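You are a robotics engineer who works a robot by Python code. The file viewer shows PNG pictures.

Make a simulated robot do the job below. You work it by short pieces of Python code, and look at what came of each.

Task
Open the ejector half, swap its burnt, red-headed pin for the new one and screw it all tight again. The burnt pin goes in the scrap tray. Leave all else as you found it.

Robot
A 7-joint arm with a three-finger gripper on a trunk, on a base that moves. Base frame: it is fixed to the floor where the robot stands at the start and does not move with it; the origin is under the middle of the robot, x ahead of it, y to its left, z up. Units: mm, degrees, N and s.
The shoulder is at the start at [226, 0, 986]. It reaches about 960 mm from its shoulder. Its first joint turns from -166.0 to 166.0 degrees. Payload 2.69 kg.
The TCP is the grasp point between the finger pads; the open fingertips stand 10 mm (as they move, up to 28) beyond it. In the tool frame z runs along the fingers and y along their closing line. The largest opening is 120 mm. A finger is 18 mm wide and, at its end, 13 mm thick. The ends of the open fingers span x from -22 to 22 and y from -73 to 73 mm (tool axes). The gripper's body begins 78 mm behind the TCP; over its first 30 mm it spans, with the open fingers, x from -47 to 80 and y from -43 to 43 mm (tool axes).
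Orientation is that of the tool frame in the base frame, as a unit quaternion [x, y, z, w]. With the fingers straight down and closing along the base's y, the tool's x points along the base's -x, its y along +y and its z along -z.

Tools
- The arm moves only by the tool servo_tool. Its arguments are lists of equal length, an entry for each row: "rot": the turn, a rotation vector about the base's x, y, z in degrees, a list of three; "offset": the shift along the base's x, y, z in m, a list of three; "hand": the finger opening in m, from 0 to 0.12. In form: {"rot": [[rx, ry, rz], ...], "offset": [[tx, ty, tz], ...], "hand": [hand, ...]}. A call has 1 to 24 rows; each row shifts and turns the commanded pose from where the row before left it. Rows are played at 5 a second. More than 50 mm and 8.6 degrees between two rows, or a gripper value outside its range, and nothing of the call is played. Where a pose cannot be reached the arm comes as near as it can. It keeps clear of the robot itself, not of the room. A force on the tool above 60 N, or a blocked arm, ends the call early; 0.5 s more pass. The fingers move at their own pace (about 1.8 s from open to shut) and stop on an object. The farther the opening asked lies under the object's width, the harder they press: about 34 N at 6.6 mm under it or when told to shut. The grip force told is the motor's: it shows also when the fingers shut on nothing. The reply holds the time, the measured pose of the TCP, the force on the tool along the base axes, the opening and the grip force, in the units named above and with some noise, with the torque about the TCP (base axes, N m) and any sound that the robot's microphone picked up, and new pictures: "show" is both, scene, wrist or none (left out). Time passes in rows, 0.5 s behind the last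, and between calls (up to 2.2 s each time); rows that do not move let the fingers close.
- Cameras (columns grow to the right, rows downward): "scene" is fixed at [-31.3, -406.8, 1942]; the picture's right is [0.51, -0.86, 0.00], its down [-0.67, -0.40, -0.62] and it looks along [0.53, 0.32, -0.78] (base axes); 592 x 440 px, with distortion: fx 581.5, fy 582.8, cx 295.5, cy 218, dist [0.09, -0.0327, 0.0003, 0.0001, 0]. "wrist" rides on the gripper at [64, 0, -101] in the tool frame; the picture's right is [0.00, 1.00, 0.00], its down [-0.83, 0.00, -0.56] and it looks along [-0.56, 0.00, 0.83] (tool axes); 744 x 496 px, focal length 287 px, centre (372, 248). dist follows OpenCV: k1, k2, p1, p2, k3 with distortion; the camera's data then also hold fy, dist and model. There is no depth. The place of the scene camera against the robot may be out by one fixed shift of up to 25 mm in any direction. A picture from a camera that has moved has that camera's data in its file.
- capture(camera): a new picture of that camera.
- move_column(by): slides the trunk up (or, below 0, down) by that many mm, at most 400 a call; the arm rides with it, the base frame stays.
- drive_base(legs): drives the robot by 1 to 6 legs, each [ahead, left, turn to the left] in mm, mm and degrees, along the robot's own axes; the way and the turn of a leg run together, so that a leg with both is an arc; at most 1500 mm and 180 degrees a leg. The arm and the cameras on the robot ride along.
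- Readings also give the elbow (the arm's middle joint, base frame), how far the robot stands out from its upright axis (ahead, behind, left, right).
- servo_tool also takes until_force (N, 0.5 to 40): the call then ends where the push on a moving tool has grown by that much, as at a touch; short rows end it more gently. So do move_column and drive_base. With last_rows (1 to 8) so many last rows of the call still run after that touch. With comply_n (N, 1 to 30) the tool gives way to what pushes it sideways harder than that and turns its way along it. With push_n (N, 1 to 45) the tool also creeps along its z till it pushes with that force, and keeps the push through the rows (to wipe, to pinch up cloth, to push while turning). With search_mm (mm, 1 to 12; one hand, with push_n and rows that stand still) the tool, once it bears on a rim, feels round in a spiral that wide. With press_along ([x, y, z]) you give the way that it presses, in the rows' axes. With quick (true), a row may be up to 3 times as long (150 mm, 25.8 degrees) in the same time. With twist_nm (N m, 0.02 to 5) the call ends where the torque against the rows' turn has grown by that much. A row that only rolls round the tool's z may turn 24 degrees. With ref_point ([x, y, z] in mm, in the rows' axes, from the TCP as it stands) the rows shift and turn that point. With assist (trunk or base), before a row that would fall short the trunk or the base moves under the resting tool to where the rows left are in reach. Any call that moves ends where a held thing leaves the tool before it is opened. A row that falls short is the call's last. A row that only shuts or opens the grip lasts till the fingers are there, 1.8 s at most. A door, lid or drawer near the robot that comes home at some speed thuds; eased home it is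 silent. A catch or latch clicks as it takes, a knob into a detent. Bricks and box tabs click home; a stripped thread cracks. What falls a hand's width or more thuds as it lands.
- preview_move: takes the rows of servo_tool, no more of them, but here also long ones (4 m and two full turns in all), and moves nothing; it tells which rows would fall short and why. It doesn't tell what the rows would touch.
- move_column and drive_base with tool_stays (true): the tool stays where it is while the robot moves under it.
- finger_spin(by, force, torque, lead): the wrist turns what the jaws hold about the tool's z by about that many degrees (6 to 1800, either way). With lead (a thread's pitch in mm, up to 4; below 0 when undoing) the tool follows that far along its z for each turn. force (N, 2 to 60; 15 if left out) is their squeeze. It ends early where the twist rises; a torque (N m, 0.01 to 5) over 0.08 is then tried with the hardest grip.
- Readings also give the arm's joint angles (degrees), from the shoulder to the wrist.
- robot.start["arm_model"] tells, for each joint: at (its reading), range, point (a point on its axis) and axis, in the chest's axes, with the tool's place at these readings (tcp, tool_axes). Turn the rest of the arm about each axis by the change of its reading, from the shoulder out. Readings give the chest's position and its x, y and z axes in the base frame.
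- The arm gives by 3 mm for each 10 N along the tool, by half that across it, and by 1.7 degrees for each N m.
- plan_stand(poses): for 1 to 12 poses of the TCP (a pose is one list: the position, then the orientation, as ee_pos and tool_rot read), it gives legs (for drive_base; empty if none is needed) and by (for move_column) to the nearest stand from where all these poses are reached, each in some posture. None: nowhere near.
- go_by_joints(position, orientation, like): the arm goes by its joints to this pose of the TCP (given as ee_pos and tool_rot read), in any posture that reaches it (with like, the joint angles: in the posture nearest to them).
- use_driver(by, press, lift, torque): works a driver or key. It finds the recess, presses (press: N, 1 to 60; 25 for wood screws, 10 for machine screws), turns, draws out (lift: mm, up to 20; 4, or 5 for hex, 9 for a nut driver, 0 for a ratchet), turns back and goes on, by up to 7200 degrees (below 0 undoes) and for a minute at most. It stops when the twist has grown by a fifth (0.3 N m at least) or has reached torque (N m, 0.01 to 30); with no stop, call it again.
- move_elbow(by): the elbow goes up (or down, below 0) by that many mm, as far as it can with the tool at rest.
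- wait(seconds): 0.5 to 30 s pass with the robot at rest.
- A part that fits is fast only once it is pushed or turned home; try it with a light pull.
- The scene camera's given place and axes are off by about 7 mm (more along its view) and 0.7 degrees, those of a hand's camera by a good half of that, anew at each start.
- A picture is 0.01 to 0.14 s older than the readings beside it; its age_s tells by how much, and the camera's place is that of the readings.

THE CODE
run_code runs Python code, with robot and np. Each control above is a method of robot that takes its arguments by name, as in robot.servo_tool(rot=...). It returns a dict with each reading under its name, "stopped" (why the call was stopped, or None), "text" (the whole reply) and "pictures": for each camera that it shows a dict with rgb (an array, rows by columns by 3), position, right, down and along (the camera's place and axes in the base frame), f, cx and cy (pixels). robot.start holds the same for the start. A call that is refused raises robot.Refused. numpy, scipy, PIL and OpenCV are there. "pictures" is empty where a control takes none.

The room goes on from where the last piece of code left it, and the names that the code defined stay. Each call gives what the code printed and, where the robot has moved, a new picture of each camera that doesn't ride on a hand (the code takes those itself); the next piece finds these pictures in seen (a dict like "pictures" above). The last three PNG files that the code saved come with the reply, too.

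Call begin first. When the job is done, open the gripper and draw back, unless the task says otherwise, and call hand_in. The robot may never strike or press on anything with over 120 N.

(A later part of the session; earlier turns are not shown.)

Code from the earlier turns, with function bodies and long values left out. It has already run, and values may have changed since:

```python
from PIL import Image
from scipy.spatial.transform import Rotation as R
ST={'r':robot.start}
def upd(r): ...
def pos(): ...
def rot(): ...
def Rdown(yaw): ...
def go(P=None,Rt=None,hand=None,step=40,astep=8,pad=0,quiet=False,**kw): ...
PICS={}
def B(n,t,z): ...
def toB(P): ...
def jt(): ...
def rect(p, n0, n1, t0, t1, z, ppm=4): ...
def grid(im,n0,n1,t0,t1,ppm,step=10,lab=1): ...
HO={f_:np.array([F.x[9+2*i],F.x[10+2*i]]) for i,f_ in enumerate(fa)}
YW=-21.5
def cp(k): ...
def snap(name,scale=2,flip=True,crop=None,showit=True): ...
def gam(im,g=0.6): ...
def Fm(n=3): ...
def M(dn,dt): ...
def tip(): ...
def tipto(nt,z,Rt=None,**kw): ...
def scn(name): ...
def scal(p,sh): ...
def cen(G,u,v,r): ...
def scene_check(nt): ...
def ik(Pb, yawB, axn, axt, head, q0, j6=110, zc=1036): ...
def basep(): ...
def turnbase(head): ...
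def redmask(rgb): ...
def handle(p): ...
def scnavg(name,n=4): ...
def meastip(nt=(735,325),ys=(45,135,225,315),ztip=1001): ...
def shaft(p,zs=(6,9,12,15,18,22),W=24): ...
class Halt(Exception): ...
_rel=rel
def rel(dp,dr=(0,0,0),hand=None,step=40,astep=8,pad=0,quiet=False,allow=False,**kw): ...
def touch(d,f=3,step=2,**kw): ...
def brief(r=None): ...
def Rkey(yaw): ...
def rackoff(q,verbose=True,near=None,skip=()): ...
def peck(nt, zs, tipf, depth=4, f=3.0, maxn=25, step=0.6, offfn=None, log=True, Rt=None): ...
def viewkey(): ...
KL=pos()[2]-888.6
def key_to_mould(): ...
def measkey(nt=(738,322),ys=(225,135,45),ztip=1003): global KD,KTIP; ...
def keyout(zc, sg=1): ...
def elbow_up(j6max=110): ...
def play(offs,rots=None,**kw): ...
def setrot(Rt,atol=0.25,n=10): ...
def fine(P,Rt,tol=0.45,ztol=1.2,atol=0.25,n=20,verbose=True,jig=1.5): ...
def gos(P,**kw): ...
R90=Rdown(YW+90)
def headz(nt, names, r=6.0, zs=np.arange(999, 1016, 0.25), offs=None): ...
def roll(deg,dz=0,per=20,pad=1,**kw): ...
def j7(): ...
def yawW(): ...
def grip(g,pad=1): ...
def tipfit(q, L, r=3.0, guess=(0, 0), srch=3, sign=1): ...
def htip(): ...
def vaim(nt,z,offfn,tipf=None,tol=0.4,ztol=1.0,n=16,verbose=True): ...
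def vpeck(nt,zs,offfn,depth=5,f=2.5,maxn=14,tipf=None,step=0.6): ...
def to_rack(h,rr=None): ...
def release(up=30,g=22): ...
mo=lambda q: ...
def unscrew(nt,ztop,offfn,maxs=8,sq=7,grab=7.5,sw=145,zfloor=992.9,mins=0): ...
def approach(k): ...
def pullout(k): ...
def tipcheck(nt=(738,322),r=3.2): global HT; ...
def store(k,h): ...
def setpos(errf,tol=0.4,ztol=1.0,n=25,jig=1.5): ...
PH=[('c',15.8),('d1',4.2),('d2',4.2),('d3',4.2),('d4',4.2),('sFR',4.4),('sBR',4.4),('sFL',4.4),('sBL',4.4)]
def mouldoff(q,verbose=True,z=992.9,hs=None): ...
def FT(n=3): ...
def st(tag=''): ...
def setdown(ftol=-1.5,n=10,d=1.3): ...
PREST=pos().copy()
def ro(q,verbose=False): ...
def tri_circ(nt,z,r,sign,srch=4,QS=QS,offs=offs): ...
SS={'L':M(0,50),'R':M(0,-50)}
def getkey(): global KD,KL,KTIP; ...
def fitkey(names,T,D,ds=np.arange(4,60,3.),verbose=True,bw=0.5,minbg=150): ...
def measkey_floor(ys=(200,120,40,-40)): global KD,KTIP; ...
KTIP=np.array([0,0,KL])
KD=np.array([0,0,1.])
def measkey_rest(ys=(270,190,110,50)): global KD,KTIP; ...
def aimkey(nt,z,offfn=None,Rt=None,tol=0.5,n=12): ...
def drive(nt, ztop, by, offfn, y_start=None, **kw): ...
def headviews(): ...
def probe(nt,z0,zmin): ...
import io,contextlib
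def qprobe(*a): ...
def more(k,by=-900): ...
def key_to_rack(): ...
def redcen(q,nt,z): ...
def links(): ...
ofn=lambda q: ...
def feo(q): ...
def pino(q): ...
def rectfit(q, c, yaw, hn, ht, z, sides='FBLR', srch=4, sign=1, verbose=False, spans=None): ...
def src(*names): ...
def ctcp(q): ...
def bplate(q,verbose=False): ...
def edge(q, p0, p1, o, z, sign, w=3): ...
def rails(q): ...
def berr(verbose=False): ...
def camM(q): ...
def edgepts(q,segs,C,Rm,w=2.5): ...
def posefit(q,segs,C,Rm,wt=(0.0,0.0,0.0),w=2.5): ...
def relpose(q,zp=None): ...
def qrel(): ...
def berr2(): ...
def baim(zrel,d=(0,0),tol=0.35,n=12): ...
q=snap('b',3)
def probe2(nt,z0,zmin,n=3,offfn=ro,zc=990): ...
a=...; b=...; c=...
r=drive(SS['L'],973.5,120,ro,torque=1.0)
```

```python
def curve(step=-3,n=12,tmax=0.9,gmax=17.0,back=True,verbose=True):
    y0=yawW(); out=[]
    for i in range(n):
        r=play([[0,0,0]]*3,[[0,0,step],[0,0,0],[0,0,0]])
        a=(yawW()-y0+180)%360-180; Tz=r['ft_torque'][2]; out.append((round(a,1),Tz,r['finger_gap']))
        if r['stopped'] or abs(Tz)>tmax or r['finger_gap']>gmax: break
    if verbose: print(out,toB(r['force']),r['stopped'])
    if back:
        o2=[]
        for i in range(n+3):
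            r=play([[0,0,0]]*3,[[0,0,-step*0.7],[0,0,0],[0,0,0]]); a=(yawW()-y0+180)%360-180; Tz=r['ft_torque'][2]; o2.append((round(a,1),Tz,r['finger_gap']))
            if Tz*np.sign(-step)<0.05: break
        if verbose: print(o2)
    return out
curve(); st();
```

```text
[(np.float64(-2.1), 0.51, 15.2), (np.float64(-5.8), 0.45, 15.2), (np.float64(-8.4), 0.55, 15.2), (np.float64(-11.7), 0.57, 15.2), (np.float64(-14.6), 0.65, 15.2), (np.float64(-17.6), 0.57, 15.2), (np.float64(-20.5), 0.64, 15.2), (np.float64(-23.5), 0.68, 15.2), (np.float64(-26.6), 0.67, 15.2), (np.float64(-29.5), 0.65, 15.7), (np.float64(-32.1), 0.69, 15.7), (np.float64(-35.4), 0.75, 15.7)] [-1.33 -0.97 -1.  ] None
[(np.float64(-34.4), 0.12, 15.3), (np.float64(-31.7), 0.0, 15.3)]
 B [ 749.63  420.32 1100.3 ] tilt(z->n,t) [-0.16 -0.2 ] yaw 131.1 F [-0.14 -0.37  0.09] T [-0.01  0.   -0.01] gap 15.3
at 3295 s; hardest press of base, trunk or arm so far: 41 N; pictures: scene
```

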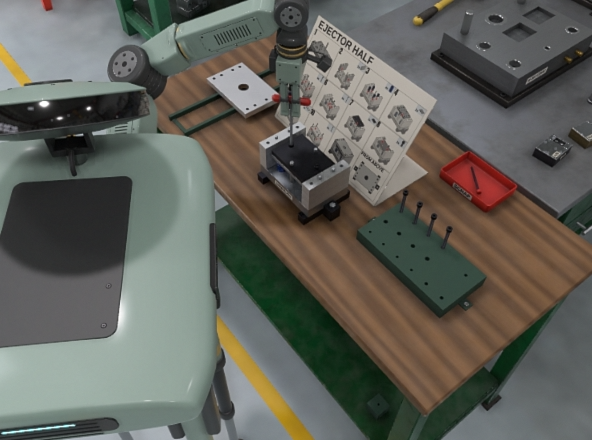

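```python
_upd0=upd
def upd(r):
    for l in r.get('text','').split('\n'):
        if any(w in l.lower() for w in ('sound','crack','thud','click','heard','microphone')): print('   !!',l)
    return _upd0(r)
keyout(990,-1)
go(B(*SS['R'],1124),Rdown(YW+180),quiet=True); turnbase(47); elbow_up()
print(qprobe(np.array(SS['R'])+(4.4,0),985,970))
r=drive(SS['R'],978.8,2000,ro)
```

```text
base [162.18 156.77  47.1 ]
  q [-8.9, 119.8, 66.1, 93.5, 56.8, 108.8, -50.2] elbowB [ 508.73  559.3  1228.8 ] tcpB [ 751.25  323.15 1126.3 ]
  q [-8.9, 119.8, 66.1, 93.5, 56.8, 108.8, -50.2] elbowB [ 508.73  559.3  1228.8 ] tcpB [ 751.25  323.15 1126.3 ]
979.4
vaim True 8 err [-0.61 -0.25  0.2 ] off [ 0.38 -0.2 ]
  q [-9.8, 120.6, 67.8, 95.0, 56.1, 106.2, -109.8] elbowB [ 507.58  557.33 1227.1 ] tcpB [ 751.35  319.96 1113.8 ]
t 3377.2 B [ 752.41  321.36 1108.3 ] yawW 165.1 z [0.5 0.8] F [ 0.2  0.3 -1. ] T [-0.02  0.    0.01] gap 15.3 gf 33.5 | stop: the bit has found no recess
   | mean force: [-0.05, 0.12, 3.32]
   | turned: 0.0
   | stopped: the bit has found no recess
tip [753.89 323.85 977.63]
  q [-8.0, 117.0, 65.5, 95.6, 59.9, 109.2, -36.9] elbowB [ 521.13  559.56 1212.3 ] tcpB [ 752.41  321.36 1108.3 ]
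at 3377 s; hardest press of base, trunk or arm so far: 41 N; pictures: scene
```

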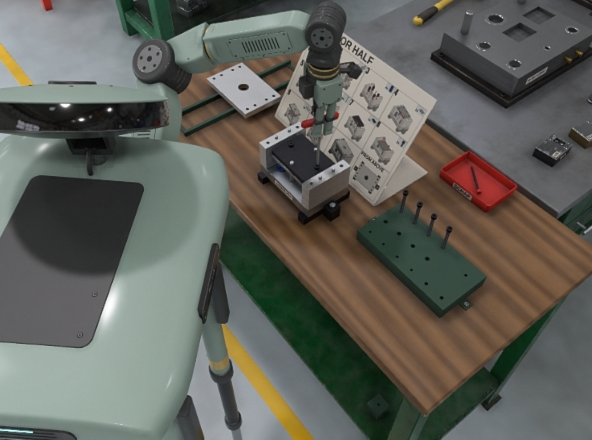

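```python
keyout(992,-1)
go(B(750,400,1128),Rdown(YW+180),quiet=True,pad=3); q=snap('a',showit=False); o=ro(q,True)
go(B(750,360,1128),Rdown(YW+90),quiet=True,pad=3); q2=snap('b',showit=False); o2=ro(q2,True)
ims=[]
for qq,oo in ((q,o),(q2,o2)):
    n,t=np.array(SS['R'])+oo
    ims.append(grid(gam(rect(qq,n-15,n+15,t-15,t+15,977.5,16)),n-15,n+15,t-15,t+15,16,5,2)); print(n,t)
Image.fromarray(np.hstack(ims)).save('hd.png')
go(None,Rdown(YW+180),quiet=True)
measkey_rest()
```

```text
mould offsets [[0.34, 1.43], [0.25, 1.5]]
mould offsets [[0.02, 0.28], [0.19, 0.39]]
750.1696838030825 321.81028650672033
749.9753821956156 320.67935365322626
  q [-27.0, 106.4, 76.6, 68.0, 79.5, 108.0, 132.1] elbowB [ 441.58  643.8  1144.7 ] tcpB [ 779.3   693.64 1027.  ]
tip [ -1.57  -0.42 130.7 ] dir deg [-1.5  -0.16] bias [-3.02 -0.02] n 50 rms 0.5365844672163523 line at z=0 [ 1.86 -0.06  0.  ]
at 3401 s; hardest press of base, trunk or arm so far: 41 N; pictures: scene, hd.png, all.png
```

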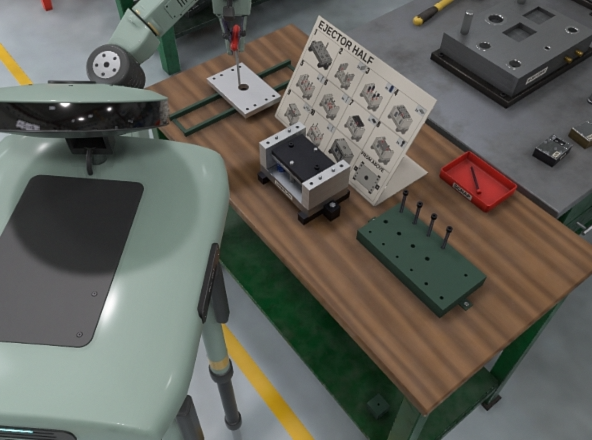

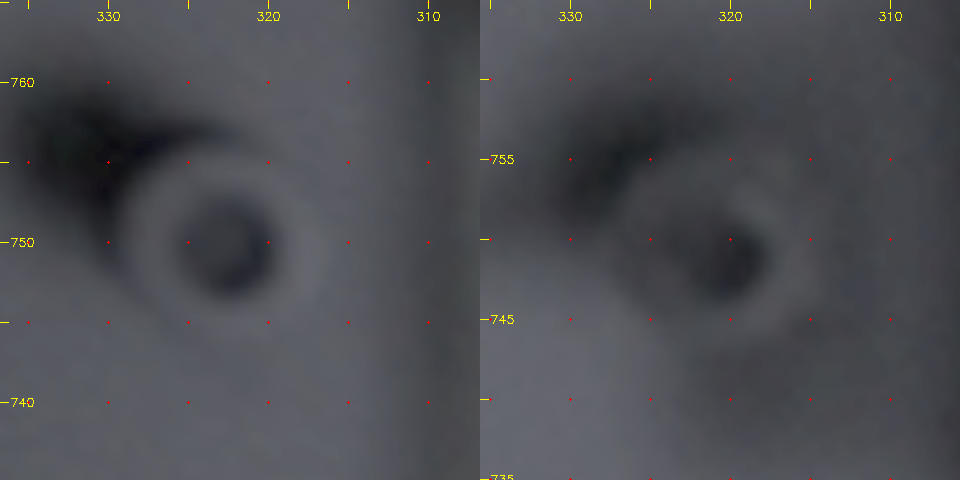

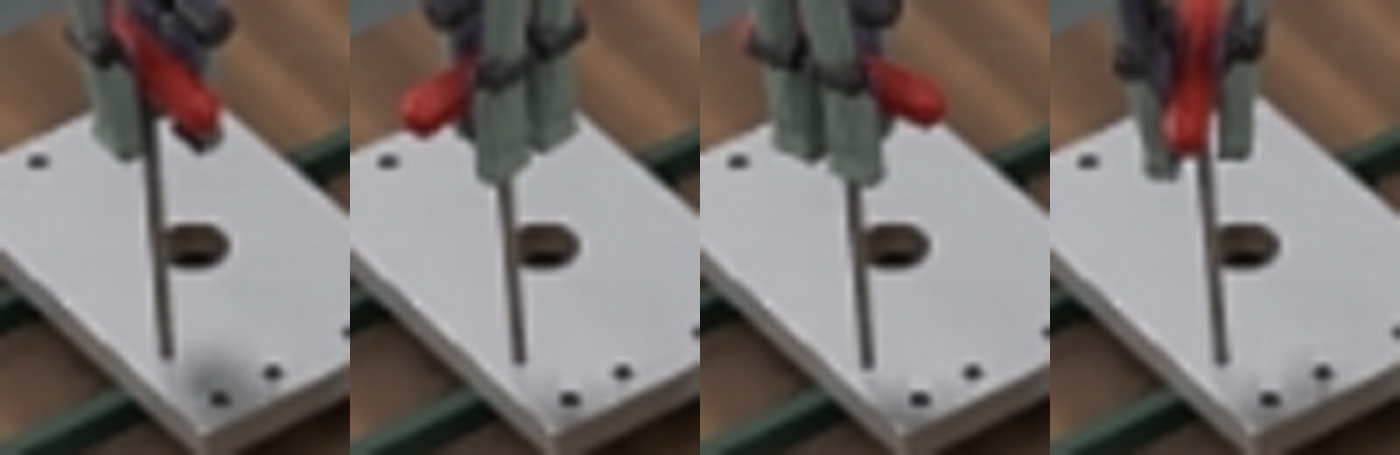

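```python
go(B(750,540,1130),Rdown(YW+110),quiet=True)
go(B(*SS['R'],1126),Rdown(YW+180),quiet=True); elbow_up()
SR=np.array(SS['R'])+(-0.3,0.4)
r=drive(SR,978.8,2000,ro)
keyout(986,-1)
roll(60*round((j7()+45)/60)); setrot(Rdown(YW+yawW()),0.3); elbow_up()
print(qprobe(SR+(4.4,0),983,968))
```

```text
q [-9.0, 121.3, 66.7, 93.0, 55.5, 108.4, -49.7] elbowB [ 507.3  554.3 1233.2] tcpB [ 749.05  320.32 1129.  ]
vaim True 3 err [-0.25  0.36 -0.6 ] off [0.41 1.5 ]
  q [-9.4, 120.0, 67.3, 94.5, 56.7, 107.3, -110.1] elbowB [ 510.4   557.82 1225.  ] tcpB [ 751.73  323.02 1114.6 ]
t 3476.0 B [ 755.81  319.07 1108.6 ] yawW 171.5 z [0.3 0.6] F [-0.52 -0.86 -1.4 ] T [ 0.03 -0.01 -0.02] gap 15.3 gf 33.8 | stop: the bit has found no recess
   | mean force: [0.08, 0.11, 3.19]
   | turned: 0.0
   | stopped: the bit has found no recess
tip [754.94 321.1  977.91]
  q [-8.3, 119.0, 67.1, 94.9, 58.3, 107.6, -42.2] elbowB [ 514.55  556.9  1222.2 ] tcpB [ 755.81  319.07 1108.6 ]
Traceback (most recent call last):
  File "code144", line 6, in <module>
    roll(60*round((j7()+45)/60)); setrot(Rdown(YW+yawW()),0.3); elbow_up()
    ~~~~^^^^^^^^^^^^^^^^^^^^^^^^
  File "code59", line 4, in roll
    r=play([[0,0,dz/n]]*n+[[0,0,0]]*pad,[[0,0,deg/n]]*n+[[0,0,0]]*pad,**kw)
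                 ~~^~
ZeroDivisionError: division by zero
at 3477 s; hardest press of base, trunk or arm so far: 41 N; pictures: scene
```

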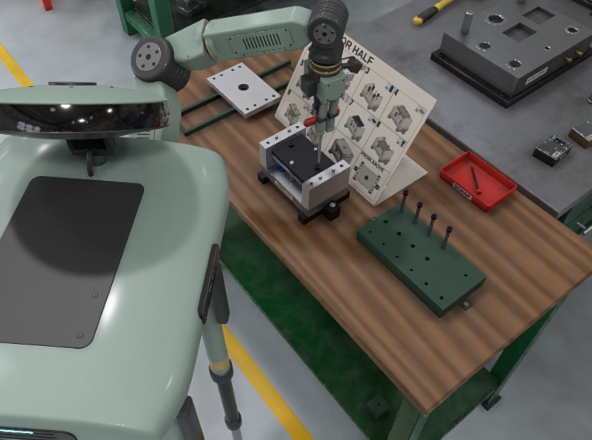

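```python
_roll0=roll
def roll(deg,dz=0,**kw):
    if abs(deg)<1e-6: return ST['r']
    return _roll0(deg,dz,**kw)
keyout(994,-1); go(B(750,400,1128),Rdown(YW+180),quiet=True,pad=3); q=snap('a',showit=False); o=ro(q,True)
n,t=np.array(SS['R'])+o; print(n,t)
Image.fromarray(grid(gam(rect(q,n-15,n+15,t-15,t+15,977.5,16)),n-15,n+15,t-15,t+15,16,5,2)).save('hd.png')
measkey_rest(); 
measkey_rest((290,230,170,80))
```

```text
mould offsets [[2.16, 0.18], [1.23, 0.61], [1.51, 0.79]]
751.3777715280454 320.95506275842985
  q [-26.3, 107.5, 77.8, 66.3, 78.5, 107.9, 133.3] elbowB [ 445.89  639.28 1145.8 ] tcpB [ 782.19  695.56 1028.  ]
tip [ -0.35   0.22 130.7 ] dir deg [-0.63 -0.43] bias [-2.41 -0.01] n 50 rms 0.10822354995734831 line at z=0 [1.08 1.21 0.  ]
t 3498.1 B [ 779.51  691.78 1049.1 ] yawW 9.9 z [0.  0.3] F [ 0.5   0.63 -0.8 ] T [-0.   -0.04  0.  ] gap 15.3 gf 34.1 | stop: 
   | out of reach, approached as far as the arm can: row 6 (row 6: joint 6, 7 at its end (1 is at the shoulder); short by 2.0 mm and 8.0 degrees)
Traceback (most recent call last):
  File "code145", line 9, in <module>
    measkey_rest((290,230,170,80))
    ~~~~~~~~~~~~^^^^^^^^^^^^^^^^^^
  File "code84", line 9, in measkey_rest
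    go(B(780,695,897+KL),Rdown(YW+y),pad=3,quiet=True); scnavg(y)
    ~~^^^^^^^^^^^^^^^^^^^^^^^^^^^^^^^^^^^^^^^^^^^^^^^^
  File "code3", line 24, in go
    return rel(dp,dr,step=step,astep=astep,pad=pad,quiet=quiet,**kw)
  File "code43", line 7, in rel
    if 'out of reach' in r['text'] and not allow: brief(r); raise Halt('reach')
                                                            ^^^^^^^^^^^^^^^^^^^
Halt: reach
at 3498 s; hardest press of base, trunk or arm so far: 41 N; pictures: scene, hd.png, all.png
```

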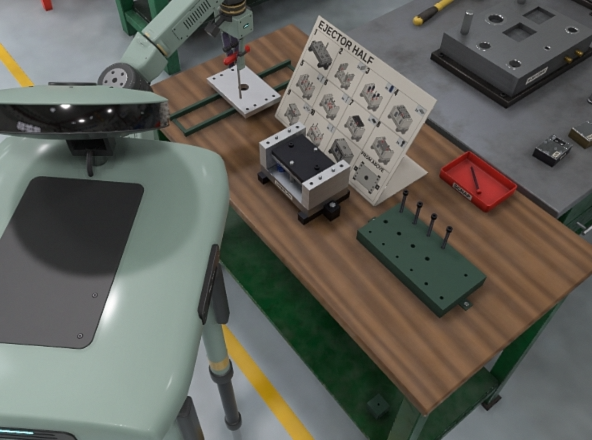

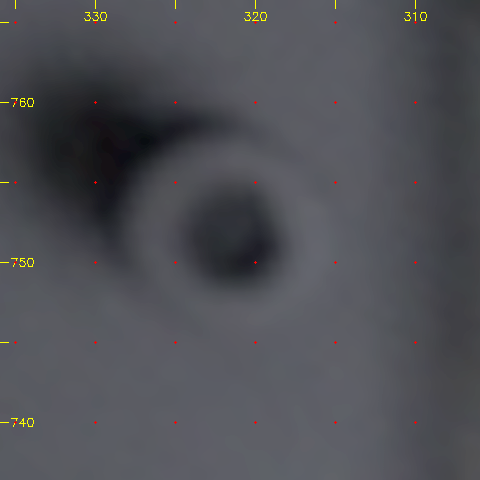

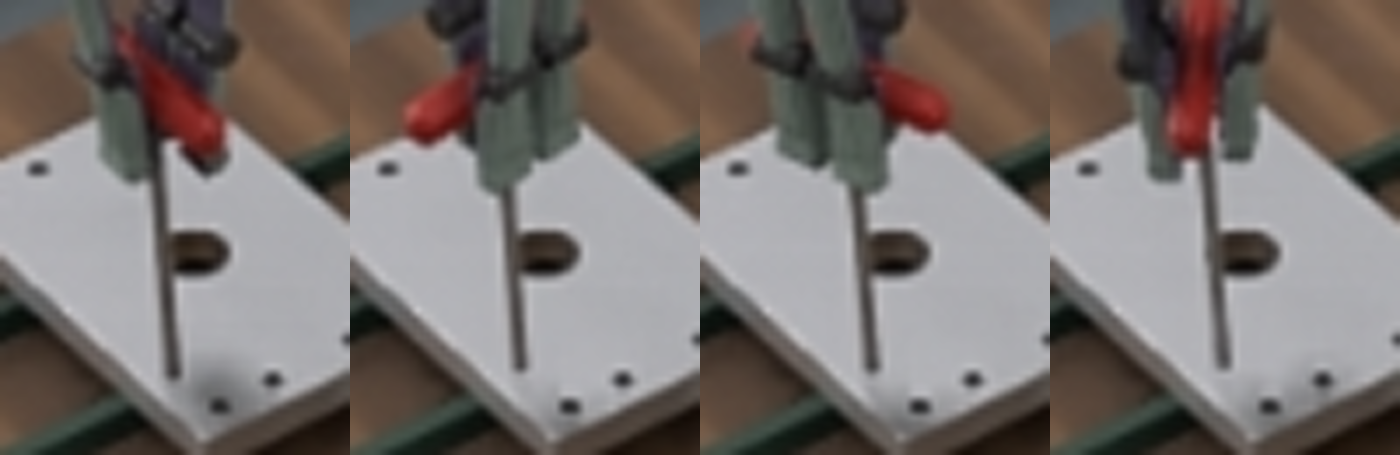

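```python
roll(60); 
def measkey2(nt=(780,695),ztip=897,ys=(50,80,110,140,170,200,230,260,275,245,215,185,155,125,95,65),minbg=140):
    global KTIP,KD
    for y in ys:
        d=y-yawW()%360
        if abs(d)>150: roll(d-np.sign(d)*60)
        go(B(*nt,ztip+KL),Rdown(YW+y),pad=2,quiet=True); scnavg(y,2)
    ys=list(ys); h=len(ys)//2
    fitkey(ys[:h],KTIP,KD,bw=0.01,minbg=minbg); fitkey(ys[h:],KTIP,KD,bw=0.01,minbg=minbg)
    KTIP,KD=fitkey(ys,KTIP,KD,bw=0.01,minbg=minbg)
measkey2(); gos(B(760,660,1125)); jt()
```

```text
tip [  0.06  -0.56 130.7 ] dir deg [ 0.09 -0.13] bias [-2.73 -0.01] n 100 rms 0.4291329628465706 line at z=0 [-0.15 -0.26  0.  ]
tip [ -0.81  -0.73 130.7 ] dir deg [-0.54 -0.23] bias [-2.54 -0.01] n 101 rms 0.20389579236608377 line at z=0 [ 0.42 -0.2   0.  ]
tip [ -0.47  -0.66 130.7 ] dir deg [-0.35 -0.27] bias [-2.58 -0.01] n 201 rms 0.38030903005134326 line at z=0 [ 0.32 -0.05  0.  ]
  q [-25.7, 115.5, 72.9, 63.9, 72.7, 115.4, 115.5] elbowB [ 439.4   618.76 1193.8 ] tcpB [ 760.54  658.66 1124.6 ]
at 3521 s; hardest press of base, trunk or arm so far: 41 N; pictures: scene
```

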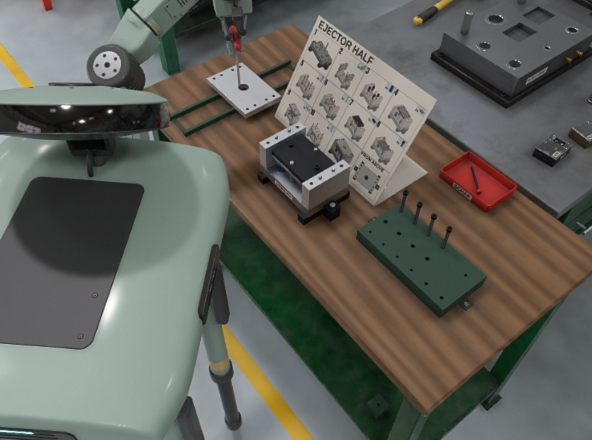

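```python
def rawM(q):
    w=q['raw']; Mx=np.c_[w['right'],w['down'],w['along']]; U,_,Vt=np.linalg.svd(Mx); return U@Vt
Ms=[];Cs=[]
for k in PICS:
    q=cp(k); Ms.append(q['trot'].as_matrix().T@rawM(q)); Cs.append(q['trot'].inv().apply(q['raw']['position']-q['tcp']))
MT=R.from_matrix(np.array(Ms)).mean().as_matrix(); CT=np.median(Cs,0); print(MT,CT,np.std(Cs,0),np.degrees(np.std((R.from_matrix(np.array(Ms))*R.from_matrix(MT).inv()).as_rotvec(),0)))
def ptq(q,Tl): return q['raw']['position']+rawM(q)@MT.T@(np.array(Tl)-CT)
def caim(nt,z,offfn,Tl,tol=0.35,ztol=1.0,n=14,verbose=True):
    s={}
    def ef():
        q=snap('tmp',showit=False); s['o']=offfn(q,verbose=False); e=B(*(np.array(nt)+s['o']),z)-ptq(q,Tl)
        e[2]=0.5*e[2]+0.5*(z-(pos()+rot().apply(Tl))[2]); return e
    ok,i,e=setpos(ef,tol,ztol,n)
    if verbose: print('caim',ok,i,toB(e),s['o'])
    return ok
def cwhere(nt,offfn,Tl):
    q=snap('tmp',showit=False); o=offfn(q,verbose=False); P=toB(ptq(q,Tl)); return np.r_[P[:2]-o-nt,P[2]]
go(B(750,540,1130),Rdown(YW+110),quiet=True)
go(B(*SS['R'],1126),Rdown(YW+180),quiet=True); go(None,Rdown(YW+250),quiet=True); elbow_up()
SR=np.array(SS['R'])+(0,0.3)
for i in range(7):
    setrot(Rdown(YW+yawW()),0.25); caim(SR,981.5,ro,KTIP)
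    r=play([[0,0,-2.2]]*4,until_force=3); Fm(); print(i,'yaw %.0f'%(yawW()%360),cwhere(SR,ro,KTIP),toB(tip())[2],toB(ST['r']['force']))
    if tip()[2]<975.5: break
    rel([0,0,3.5],quiet=True); roll(-10)
```

```text
[[ 0.   -0.83 -0.56]
 [ 1.    0.    0.  ]
 [ 0.   -0.56  0.83]] [  64.2    -0.37 -101.73] [0.84 0.95 0.83] [0.08 0.09 0.09]
  q [-9.0, 121.4, 66.9, 93.0, 55.8, 108.1, -119.4] elbowB [ 508.08  553.43 1232.5 ] tcpB [ 750.27  319.96 1126.3 ]
caim True 4 [ 0.17 -0.21  1.06] [0.39 1.63]
0 yaw 250 [ -0.74  -0.1  976.03] 976.3011069787368 [-0.43 -0.28  0.2 ]
caim True 9 [-0.05 -0.14 -1.14] [ 0.82 -0.15]
1 yaw 240 [ -0.47  -0.11 975.87] 976.503021975735 [-0.74 -1.38  0.4 ]
caim True 5 [ 0.02  0.03 -0.24] [-0.47  0.53]
2 yaw 230 [ -0.4   -0.07 976.75] 976.6003361655168 [-0.63  1.04 -0.3 ]
caim True 5 [ 0.3  -0.19 -0.33] [1.35 0.55]
3 yaw 220 [ -0.56   0.02 976.61] 976.6991104752815 [ 0.71 -0.68  0.1 ]
caim True 2 [ 0.07 -0.12  0.68] [0.99 0.15]
4 yaw 210 [ -0.29  -0.04 977.54] 976.0091821922922 [-1.45 -0.15 -0.5 ]
caim True 2 [0.19 0.13 0.42] [0.03 0.55]
5 yaw 200 [ -0.73  -0.11 972.76] 973.2056958355718 [0.74 0.84 0.3 ]
at 3577 s; hardest press of base, trunk or arm so far: 41 N; pictures: scene
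```

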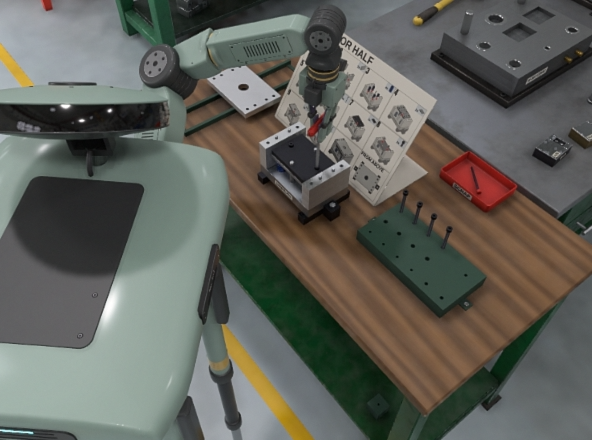

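```python
r=play([[0,0,-1.5]]*3,until_force=4); print(toB(tip()),toB(Fm()))
def kturn(jend=150,tw=0.3,pitch=1.25):
    d=jend-j7(); y0=j7()
    r=roll(-d,dz=-pitch*d/360,per=15,twist_nm=tw); F=Fm()
    print('turned %.0f'%(j7()-y0),'tip',toB(tip()),'F',toB(F),'Tz',r['ft_torque'][2],(r['stopped'] or '')[:80]); return r
r=kturn(); jt()
```

```text
[748.97 320.77 973.2 ] [ 0.14  0.07 -0.46]
turned 223 tip [750.91 318.34 971.5 ] F [-0.47  1.21  2.46] Tz -0.02 
  q [-5.6, 111.6, 61.9, 96.3, 63.0, 113.5, 148.8] elbowB [ 534.35  564.48 1180.7 ] tcpB [ 751.26  319.38 1102.2 ]
at 3583 s; hardest press of base, trunk or arm so far: 41 N; pictures: scene
```

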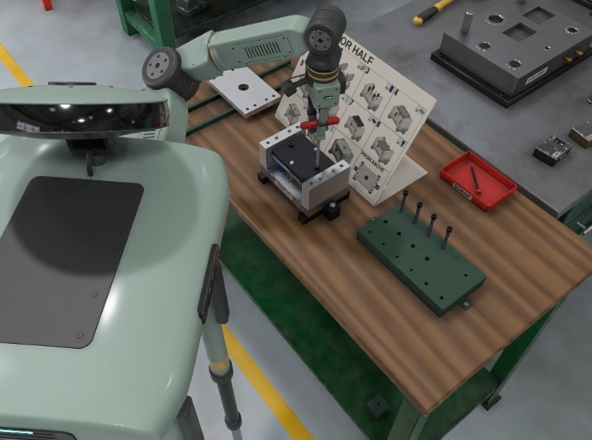

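```python
def kenter(nt,zb,offfn,yaws=(0,0,-5,5,-10,10,-20,20,30,0,-5,5),verbose=True):
    # zb: tip reading at the socket's bottom
    y0=yawW()
    for i,dy in enumerate(yaws):
        setrot(Rdown(YW+y0+dy),0.25) if abs((yawW()-y0-dy+180)%360-180)<3 else (go(None,Rdown(YW+y0+dy),quiet=True),setrot(Rdown(YW+y0+dy),0.25))
        caim(np.array(nt)+(0.35,0),zb+8,offfn,KTIP,verbose=False,n=10)
        r=play([[0,0,-2.5]]*4,until_force=3); Fm(2); w=cwhere(nt,offfn,KTIP); z=(w[2]+tip()[2])/2
        if verbose: print('  try',i,'dy',dy,np.round(w[:2],2),'dz %.1f'%(z-zb))
        if z<zb+1.6: return z
        rel([0,0,zb+8-tip()[2]],quiet=True)
    raise Halt('no socket')
def kstroke(nt,zb,offfn,tw=0.3,pitch=1.25):
    keyout(zb+8.5,-1)
    k=int((j7()+152)//60); roll(60*k+2)
    z=kenter(nt,zb,offfn); y0=j7(); r=kturn(tw=tw,pitch=pitch)
    return r,z-pitch*(j7()-y0)/360
zb=972.4
for i in range(6):
    r,zb=kstroke(SR,zb,ro)
    if r['stopped']: break
jt()
```

```text
try 0 dy 0 [ 0.61 -0.47] dz 4.7
  try 1 dy 0 [-0.18 -0.79] dz 4.4
  try 2 dy -5 [0.67 0.58] dz 4.2
  try 3 dy 5 [0.55 1.06] dz 5.3
  try 4 dy -10 [-0.71 -0.46] dz 3.3
  try 5 dy 10 [-0.48 -0.26] dz 3.2
  try 6 dy -20 [-0.58 -0.23] dz 3.3
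  try 7 dy 20 [-0.48 -0.34] dz 3.2
  try 8 dy 30 [-0.52 -0.36] dz 4.5
  try 9 dy 0 [-0.57 -0.39] dz -0.9
turned 295 tip [750.11 319.97 971.3 ] F [-1.81 -0.35 -0.27] Tz 0.06 
  try 0 dy 0 [0.42 0.28] dz 4.9
  try 1 dy 0 [0.38 0.09] dz 4.6
  try 2 dy -5 [0.96 0.75] dz 5.8
  try 3 dy 5 [ 0.13 -0.09] dz 5.1
  try 4 dy -10 [1.05 0.16] dz 5.8
  try 5 dy 10 [0.78 0.01] dz 5.6
  try 6 dy -20 [ 0.66 -0.85] dz 6.6
  try 7 dy 20 [0.55 0.3 ] dz 5.3
  try 8 dy 30 [ 0.51 -0.86] dz 4.6
  try 9 dy 0 [0.73 0.09] dz 6.0
  try 10 dy -5 [0.46 0.76] dz 4.8
  try 11 dy 5 [ 0.51 -0.06] dz 5.4
Traceback (most recent call last):
  File "code149", line 19, in <module>
    r,zb=kstroke(SR,zb,ro)
         ~~~~~~~^^^^^^^^^^
  File "code149", line 15, in kstroke
    z=kenter(nt,zb,offfn); y0=j7(); r=kturn(tw=tw,pitch=pitch)
  File "code149", line 11, in kenter
    raise Halt('no socket')
Halt: no socket
at 3727 s; hardest press of base, trunk or arm so far: 41 N; pictures: scene
```

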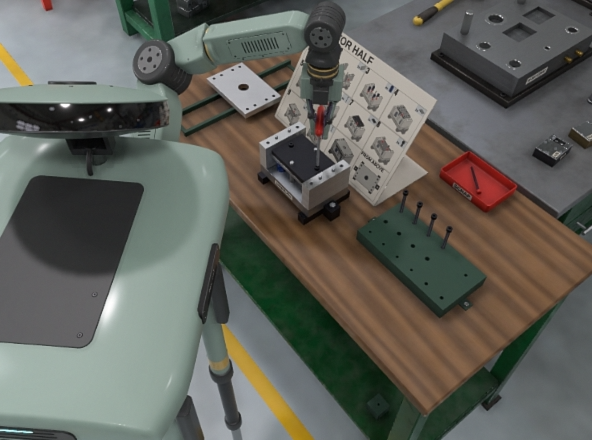

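```python
SR=np.array(SS['R'])+(-0.55,0.05)
def aimkey(nt,z,offfn=None,Rt=None,tol=0.35,n=14):
    setrot(Rt,0.25); return caim(nt,z,offfn,KTIP,tol=tol,ztol=1.2,n=n)
keyout(982,-1)
r=drive(SR,977,2000,ro)
```

```text
caim True 6 [-0.19 -0.35  0.03] [-0.32 -0.12]
  q [-8.1, 116.6, 64.7, 95.6, 59.3, 109.6, -98.3] elbowB [ 518.49  561.3  1210.4 ] tcpB [ 750.48  320.79 1112.2 ]
t 3776.0 B [ 750.72  320.46 1105.2 ] yawW 224.6 z [-0.1  0.6] F [1.3  0.52 7.6 ] T [ 0.06 -0.12 -0.02] gap 15.3 gf 34.0 | stop: the bit has found no recess
   | mean force: [0.45, 0.01, 3.93]
   | turned: 0.0
   | stopped: the bit has found no recess
tip [749.63 321.97 974.51]
  q [-9.3, 118.9, 67.3, 96.4, 57.6, 106.9, -95.7] elbowB [ 512.56  562.36 1221.1 ] tcpB [ 750.72  320.46 1105.2 ]
at 3776 s; hardest press of base, trunk or arm so far: 41 N; pictures: scene
```

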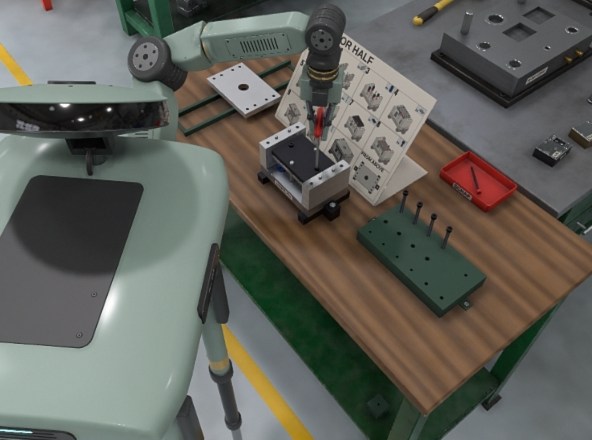

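```python
print(cwhere(SR,ro,KTIP),toB(Fm()))
for i in range(10):
    r=play([[0,0,0]]*3,[[0,0,-7],[0,0,0],[0,0,0]]); print(i,'yaw %.0f'%(yawW()%360),cwhere(SR,ro,KTIP),toB(r['force']),r['ft_torque'][2])
    if r['force'][2]<1.5: break
```

```text
[ -1.74   1.1  974.82] [ 0.61 -0.18  6.74]
0 yaw 218 [ -2.13   1.32 974.83] [-1.13 -0.13  7.7 ] -0.02
1 yaw 211 [ -1.54   1.39 976.67] [0.69 0.17 7.3 ] 0.0
2 yaw 204 [ -1.41   1.52 975.69] [-0.5   0.98  7.7 ] 0.01
3 yaw 197 [ -1.47   1.9  974.83] [ 1.23 -0.37  7.2 ] 0.05
4 yaw 190 [ -1.11   2.04 975.13] [ 0.39 -0.17  4.  ] 0.0
5 yaw 183 [ -1.12   2.3  974.64] [0.24 0.21 7.8 ] 0.0
6 yaw 176 [ -0.64   2.27 974.84] [-0.58  0.09  7.  ] 0.0
7 yaw 169 [ -0.56   2.43 974.8 ] [-0.8   0.11  7.1 ] -0.01
8 yaw 162 [ -0.2    2.51 974.5 ] [-0.43  0.26  4.  ] -0.03
9 yaw 155 [  0.01   2.38 974.71] [0.41 0.6  5.6 ] 0.03
at 3784 s; hardest press of base, trunk or arm so far: 41 N; pictures: scene
```

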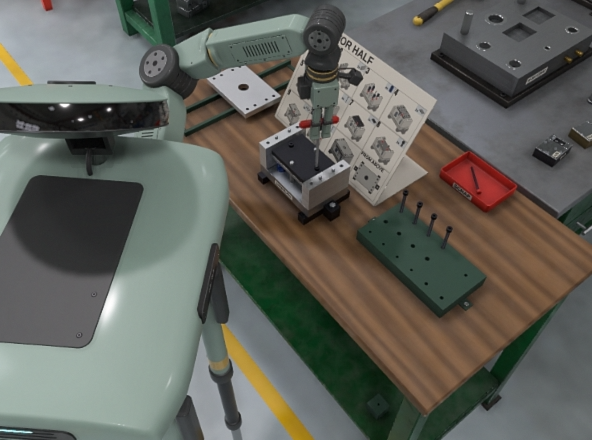

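```python
def kenter(nt,zb,offfn,cands=((0,0),(0,0),(0.6,0),(-0.6,0),(0,0.6),(0,-0.6),(0.6,0.6),(-0.6,-0.6),(0.6,-0.6),(-0.6,0.6)),verbose=True):
    for i,d in enumerate(cands):
        setrot(Rdown(YW+yawW()),0.25)
        caim(np.array(nt)+d,zb+8,offfn,KTIP,verbose=False,n=10,tol=0.3)
        r=play([[0,0,-2.5]]*4,until_force=3); Fm(2); w=cwhere(nt,offfn,KTIP); z=(w[2]+tip()[2])/2
        if verbose: print('  try',i,d,'yaw %.0f'%(yawW()%360),np.round(w[:2],2),'dz %.1f'%(z-zb))
        if z<zb+1.4: return z
        rel([0,0,-1.6],quiet=True); F0=Fm(2)[2]
        if F0<2.5: rel([0,0,-1.2],quiet=True); F0=Fm(2)[2]
        L=[]
        for j in range(9):
            r=play([[0,0,0]]*3,[[0,0,-7],[0,0,0],[0,0,0]]); L.append(r['force'][2])
            if r['force'][2]<1.0 or abs(r['ft_torque'][2])>0.25: break
        r=play([[0,0,-1.5]]*3,until_force=3); Fm(2); w=cwhere(nt,offfn,KTIP); z=(w[2]+tip()[2])/2
        if verbose: print('     F0',round(F0,1),L,np.round(w[:2],2),'dz %.1f'%(z-zb))
        if z<zb+1.0 and ST['r']['force'][2]<4: return z
        keyout(zb+8,-1); roll(7*len(L)+8)
    raise Halt('no socket')
keyout(982,-1); roll(j7()+140)
zb=970.8
z=kenter(SR,zb,ro); jt()
```

```text
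try 0 (0, 0) yaw 266 [0.32 0.99] dz 3.0
     F0 2.6 [3.7, 2.6, 2.7, 3.0, 5.4, 3.4, 2.8, -0.8] [0.35 0.41] dz -1.0
  q [-7.0, 112.8, 63.3, 97.1, 62.1, 111.2, -83.7] elbowB [ 530.92  569.24 1190.1 ] tcpB [ 750.89  320.31 1100.4 ]
at 3801 s; hardest press of base, trunk or arm so far: 41 N; pictures: scene
```

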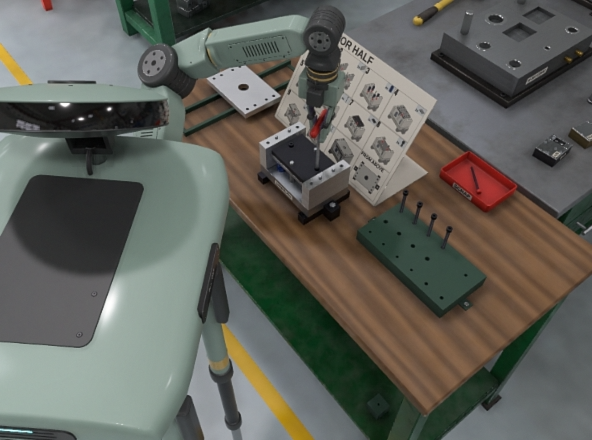

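```python
y0=j7(); r=kturn(); zb=z-1.25*(j7()-y0)/360
def kstroke(nt,zb,offfn,tw=0.3,pitch=1.25):
    keyout(zb+8.5,-1)
    k=int((j7()+150)//60); roll(60*k+8)
    z=kenter(nt,zb,offfn); y0=j7(); r=kturn(tw=tw,pitch=pitch)
    return r,0.5*(z+zb)-pitch*(j7()-y0)/360
for i in range(5):
    if r['stopped']: break
    r,zb=kstroke(SR,zb,ro)
jt()
```

```text
turned 232 tip [749.56 320.17 969.3 ] F [-0.78  0.59  3.17] Tz 0.04 
  try 0 (0, 0) yaw 224 [0.28 0.27] dz 4.3
     F0 -0.2 [0.5] [-0.07  0.04] dz -0.1
turned 164 tip [750.54 320.09 969.1 ] F [-0.43  0.26 -0.63] Tz 0.04 stopped in row 12: the torque grew by the amount asked; the commanded pose is no
  q [-6.8, 113.1, 63.7, 96.7, 61.8, 111.3, 75.1] elbowB [ 531.82  567.01 1188.4 ] tcpB [ 750.46  320.03 1099.8 ]
at 3821 s; hardest press of base, trunk or arm so far: 41 N; pictures: scene
```

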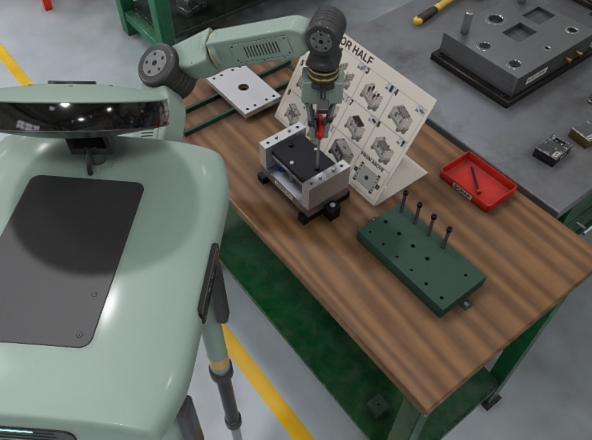

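```python
def tighten(tmax=0.68,step=-3,gmax=15.65):
    y0=yawW(); out=[]; done=False
    while j7()<158:
        r=play([[0,0,0]]*3,[[0,0,step],[0,0,0],[0,0,0]])
        a=(yawW()-y0+180)%360-180; Tz=r['ft_torque'][2]; out.append((int(round(a)),Tz,r['finger_gap']))
        if r['stopped'] or (len(out)>1 and (Tz+out[-2][1])/2>tmax) or r['finger_gap']>gmax: done=True; break
    print(out,toB(r['force']),r['stopped'],'done' if done else 'wrist at end')
    for i in range(5):
        r=play([[0,0,0]]*3,[[0,0,2],[0,0,0],[0,0,0]])
        if r['ft_torque'][2]<0.08: break
    print('eased',r['ft_torque'][2],r['finger_gap'],toB(tip()))
    return done
tighten(); jt()
```

```text
[(-3, 0.03, 15.3), (-5, 0.28, 15.3), (-8, 0.32, 15.3), (-12, 0.37, 15.3), (-15, 0.39, 15.3), (-18, 0.43, 15.3), (-21, 0.39, 15.3), (-24, 0.41, 15.3), (-27, 0.43, 15.3), (-30, 0.52, 15.3), (-33, 0.46, 15.3), (-36, 0.51, 15.3), (-39, 0.55, 15.3), (-42, 0.55, 15.3), (-45, 0.6, 15.3), (-48, 0.59, 15.3), (-50, 0.58, 15.3), (-54, 0.62, 15.3), (-57, 0.62, 15.3), (-60, 0.69, 15.4), (-63, 0.75, 15.4)] [-5.98  0.39 -2.9 ] None done
eased 0.0 15.1 [751.4  319.62 969.8 ]
  q [-6.2, 111.7, 62.4, 97.3, 63.2, 112.4, 133.4] elbowB [ 536.37  567.77 1184.  ] tcpB [ 750.57  319.75 1100.5 ]
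at 3837 s; hardest press of base, trunk or arm so far: 41 N; pictures: scene
```

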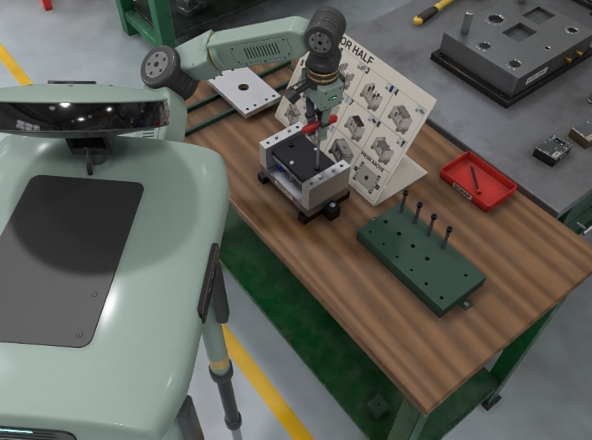

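```python
keyout(990,-1); roll(180); setrot(Rdown(YW+yawW()),0.3); elbow_up()
with contextlib.redirect_stdout(io.StringIO()):
    a=probe2(SR+(-4.4,0),979,968,2); b=probe2(SR+(-16,0),970,958,2)
print(a,b)
gos(B(*SS['L'],1124)); turnbase(58); roll(j7()+60); elbow_up()
SL=np.array(SS['L'])+(-0.2,0.1)
z=kenter(SL,969.0,ro); jt()
tighten(0.6)
keyout(990,-1)
```

```text
q [-8.8, 119.4, 66.2, 94.2, 56.9, 108.2, -42.2] elbowB [ 509.11  557.29 1223.9 ] tcpB [ 750.35  319.23 1121.4 ]
(np.float64(974.04), [[973.9, 973.8, 1.1], [974.6, 973.8, -0.1]]) (np.float64(966.02), [[965.4, 966.6, 0.4], [965.5, 966.6, 1.0]])
base [160.3  153.96  58.3 ]
  q [-1.4, 118.9, 69.6, 86.0, 60.3, 109.5, -29.5] elbowB [ 467.11  596.63 1220.9 ] tcpB [ 749.25  421.79 1122.7 ]
  q [-2.1, 120.4, 71.0, 86.3, 59.0, 107.9, -59.1] elbowB [ 459.98  596.66 1228.4 ] tcpB [ 749.14  422.07 1122.8 ]
  try 0 (0, 0) yaw 202 [-0.09 -0.23] dz 3.8
     F0 0.0 [-0.8] [-0.37 -0.39] dz -0.3
  q [-2.6, 118.1, 71.4, 89.5, 60.8, 106.5, -53.7] elbowB [ 460.63  607.6  1217.1 ] tcpB [ 748.57  419.46 1099.5 ]
[(-3, -0.03, 15.1), (-6, 0.1, 15.1), (-8, 0.8, 15.6), (-11, 0.7, 15.6)] [-1.88  2.26  0.2 ] None done
eased 0.0 15.2 [749.49 421.17 968.71]
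at 3877 s; hardest press of base, trunk or arm so far: 41 N; pictures: scene
```

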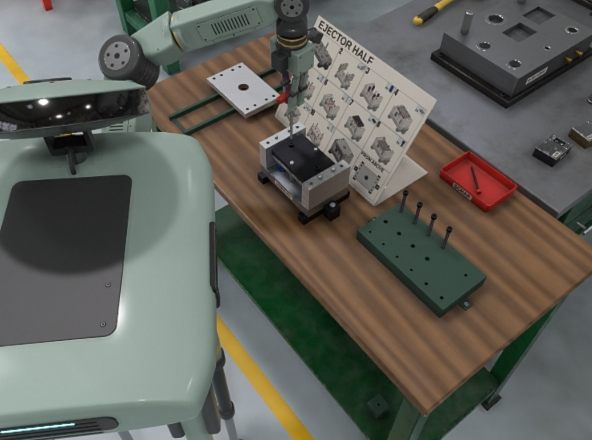

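```python
rel([0,0,15],quiet=True)
key_to_rack()
q=snap('a')
```

```text
base [155.97 158.79  44.7 ]
  q [-13.0, 119.8, 61.9, 93.7, 55.6, 111.9, -51.1] elbowB [ 510.64  558.56 1232.3 ] tcpB [ 739.67  321.39 1147.2 ]
base [159.9  160.81  14.7 ]
  q [-29.8, 115.5, 63.6, 97.4, 59.4, 109.7, -64.7] elbowB [ 628.86  414.13 1204.8 ] tcpB [ 800.31  125.11 1110.8 ]
peck 0 [0.21 0.01] dz -4.5 F [-1.    0.35 -1.1 ] 
t 3904.2 B [856.4  -75.38 989.9 ] yawW 179.7 z [0.7 0.2] F [ 1.47 -0.7   0.3 ] T [ 0.03 -0.13  0.01] gap 15.2 gf 34.1 | stop: stopped in row 11: the force on the tool changed by as much as was ask
[857.41 -74.16 859.21] [ 0.96 -0.01  0.07]
at 3909 s; hardest press of base, trunk or arm so far: 41 N; pictures: scene, a.png
```

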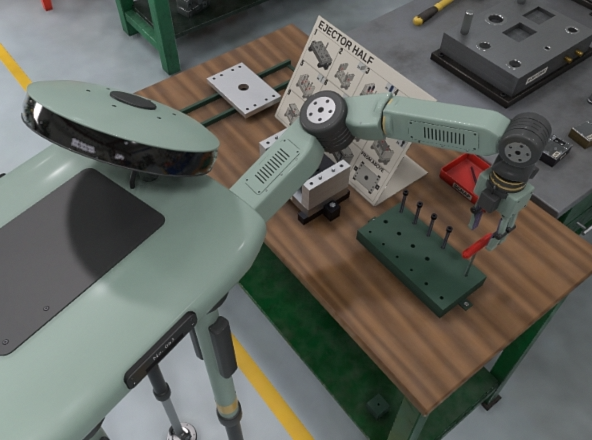

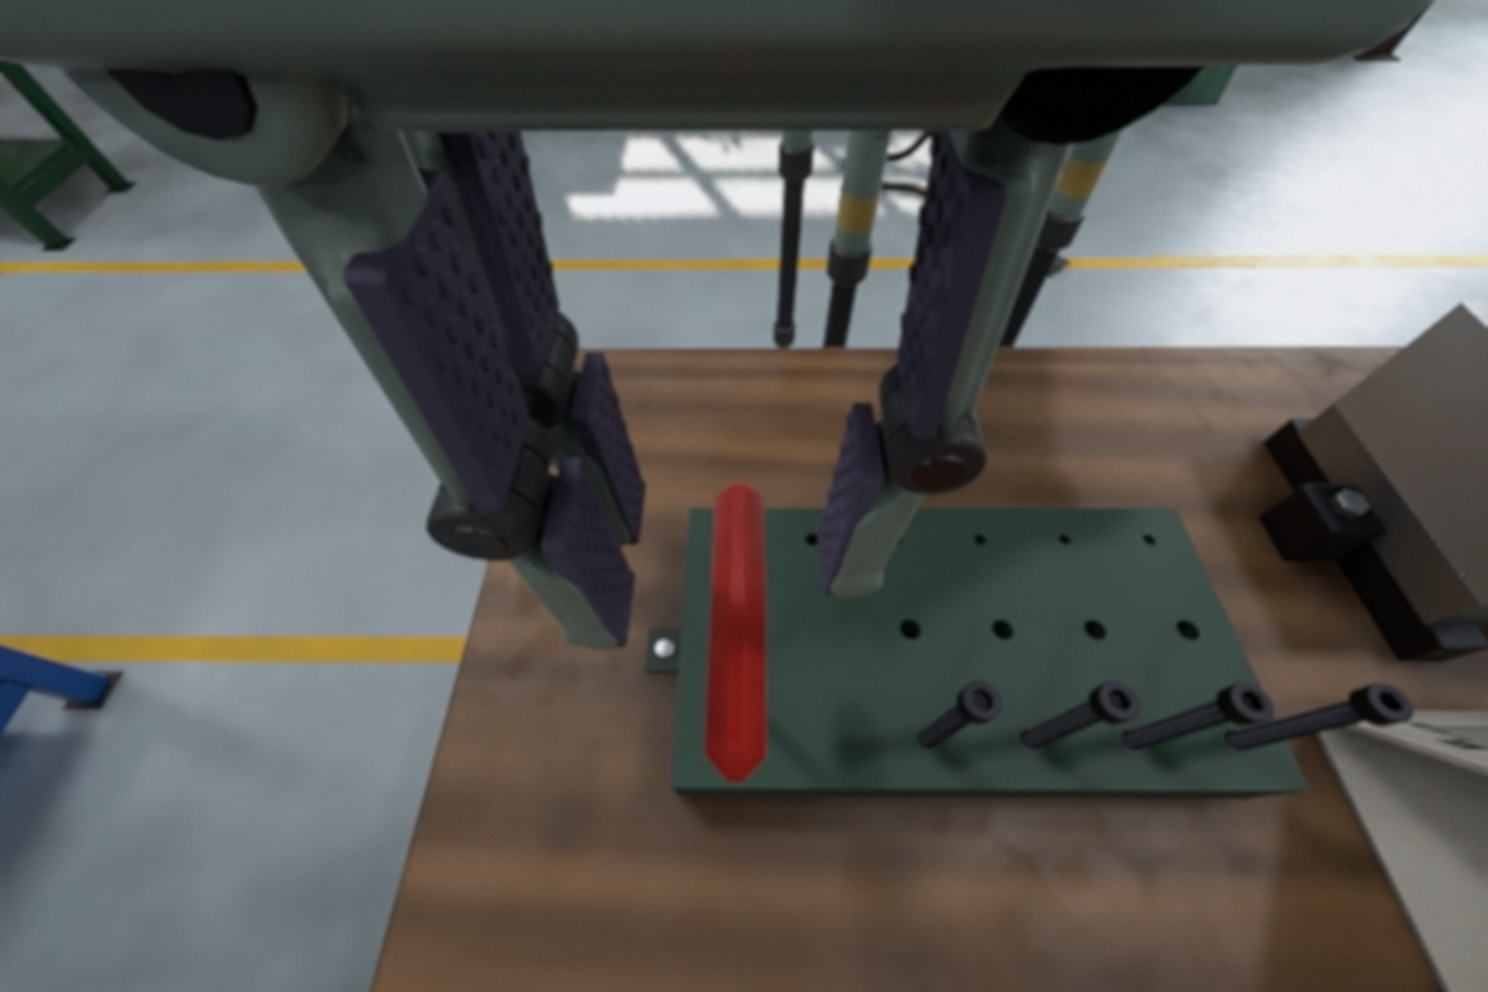

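```python
gos(B(800,110,1075)); turnbase(42)
go(B(749,300,1060),R90,hand=62,quiet=True); gos(B(749,345,1030),pad=2); q=snap('closed1')
gos(B(749,345,1060)); gos(B(760,640,1040)); gos(B(795.8,761.7,960),pad=1); setrot(R90,0.2); gos(B(795.8,761.7,935),pad=3)
q=snap('a'); print(PREST if 'PREST' in globals() else None, PH, {k:HO[k] for k in HO if k[0] in 'dc'})
```

```text
base [161.95 153.87  42.2 ]
  q [15.5, 119.4, 78.9, 85.0, 61.0, 101.9, -65.3] elbowB [ 623.22  416.6  1219.  ] tcpB [ 799.35  112.54 1076.4 ]
[1023.2  408.1  886.1] [('c', 15.8), ('d1', 4.2), ('d2', 4.2), ('d3', 4.2), ('d4', 4.2), ('sFR', 4.4), ('sBR', 4.4), ('sFL', 4.4), ('sBL', 4.4)] {'c': array([749.44, 370.34]), 'd1': array([768.6 , 454.79]), 'd2': array([728.71, 454.5 ]), 'd3': array([770.09, 286.13]), 'd4': array([730.21, 285.8 ])}
at 3923 s; hardest press of base, trunk or arm so far: 41 N; pictures: scene, closed1.png, a.png
```

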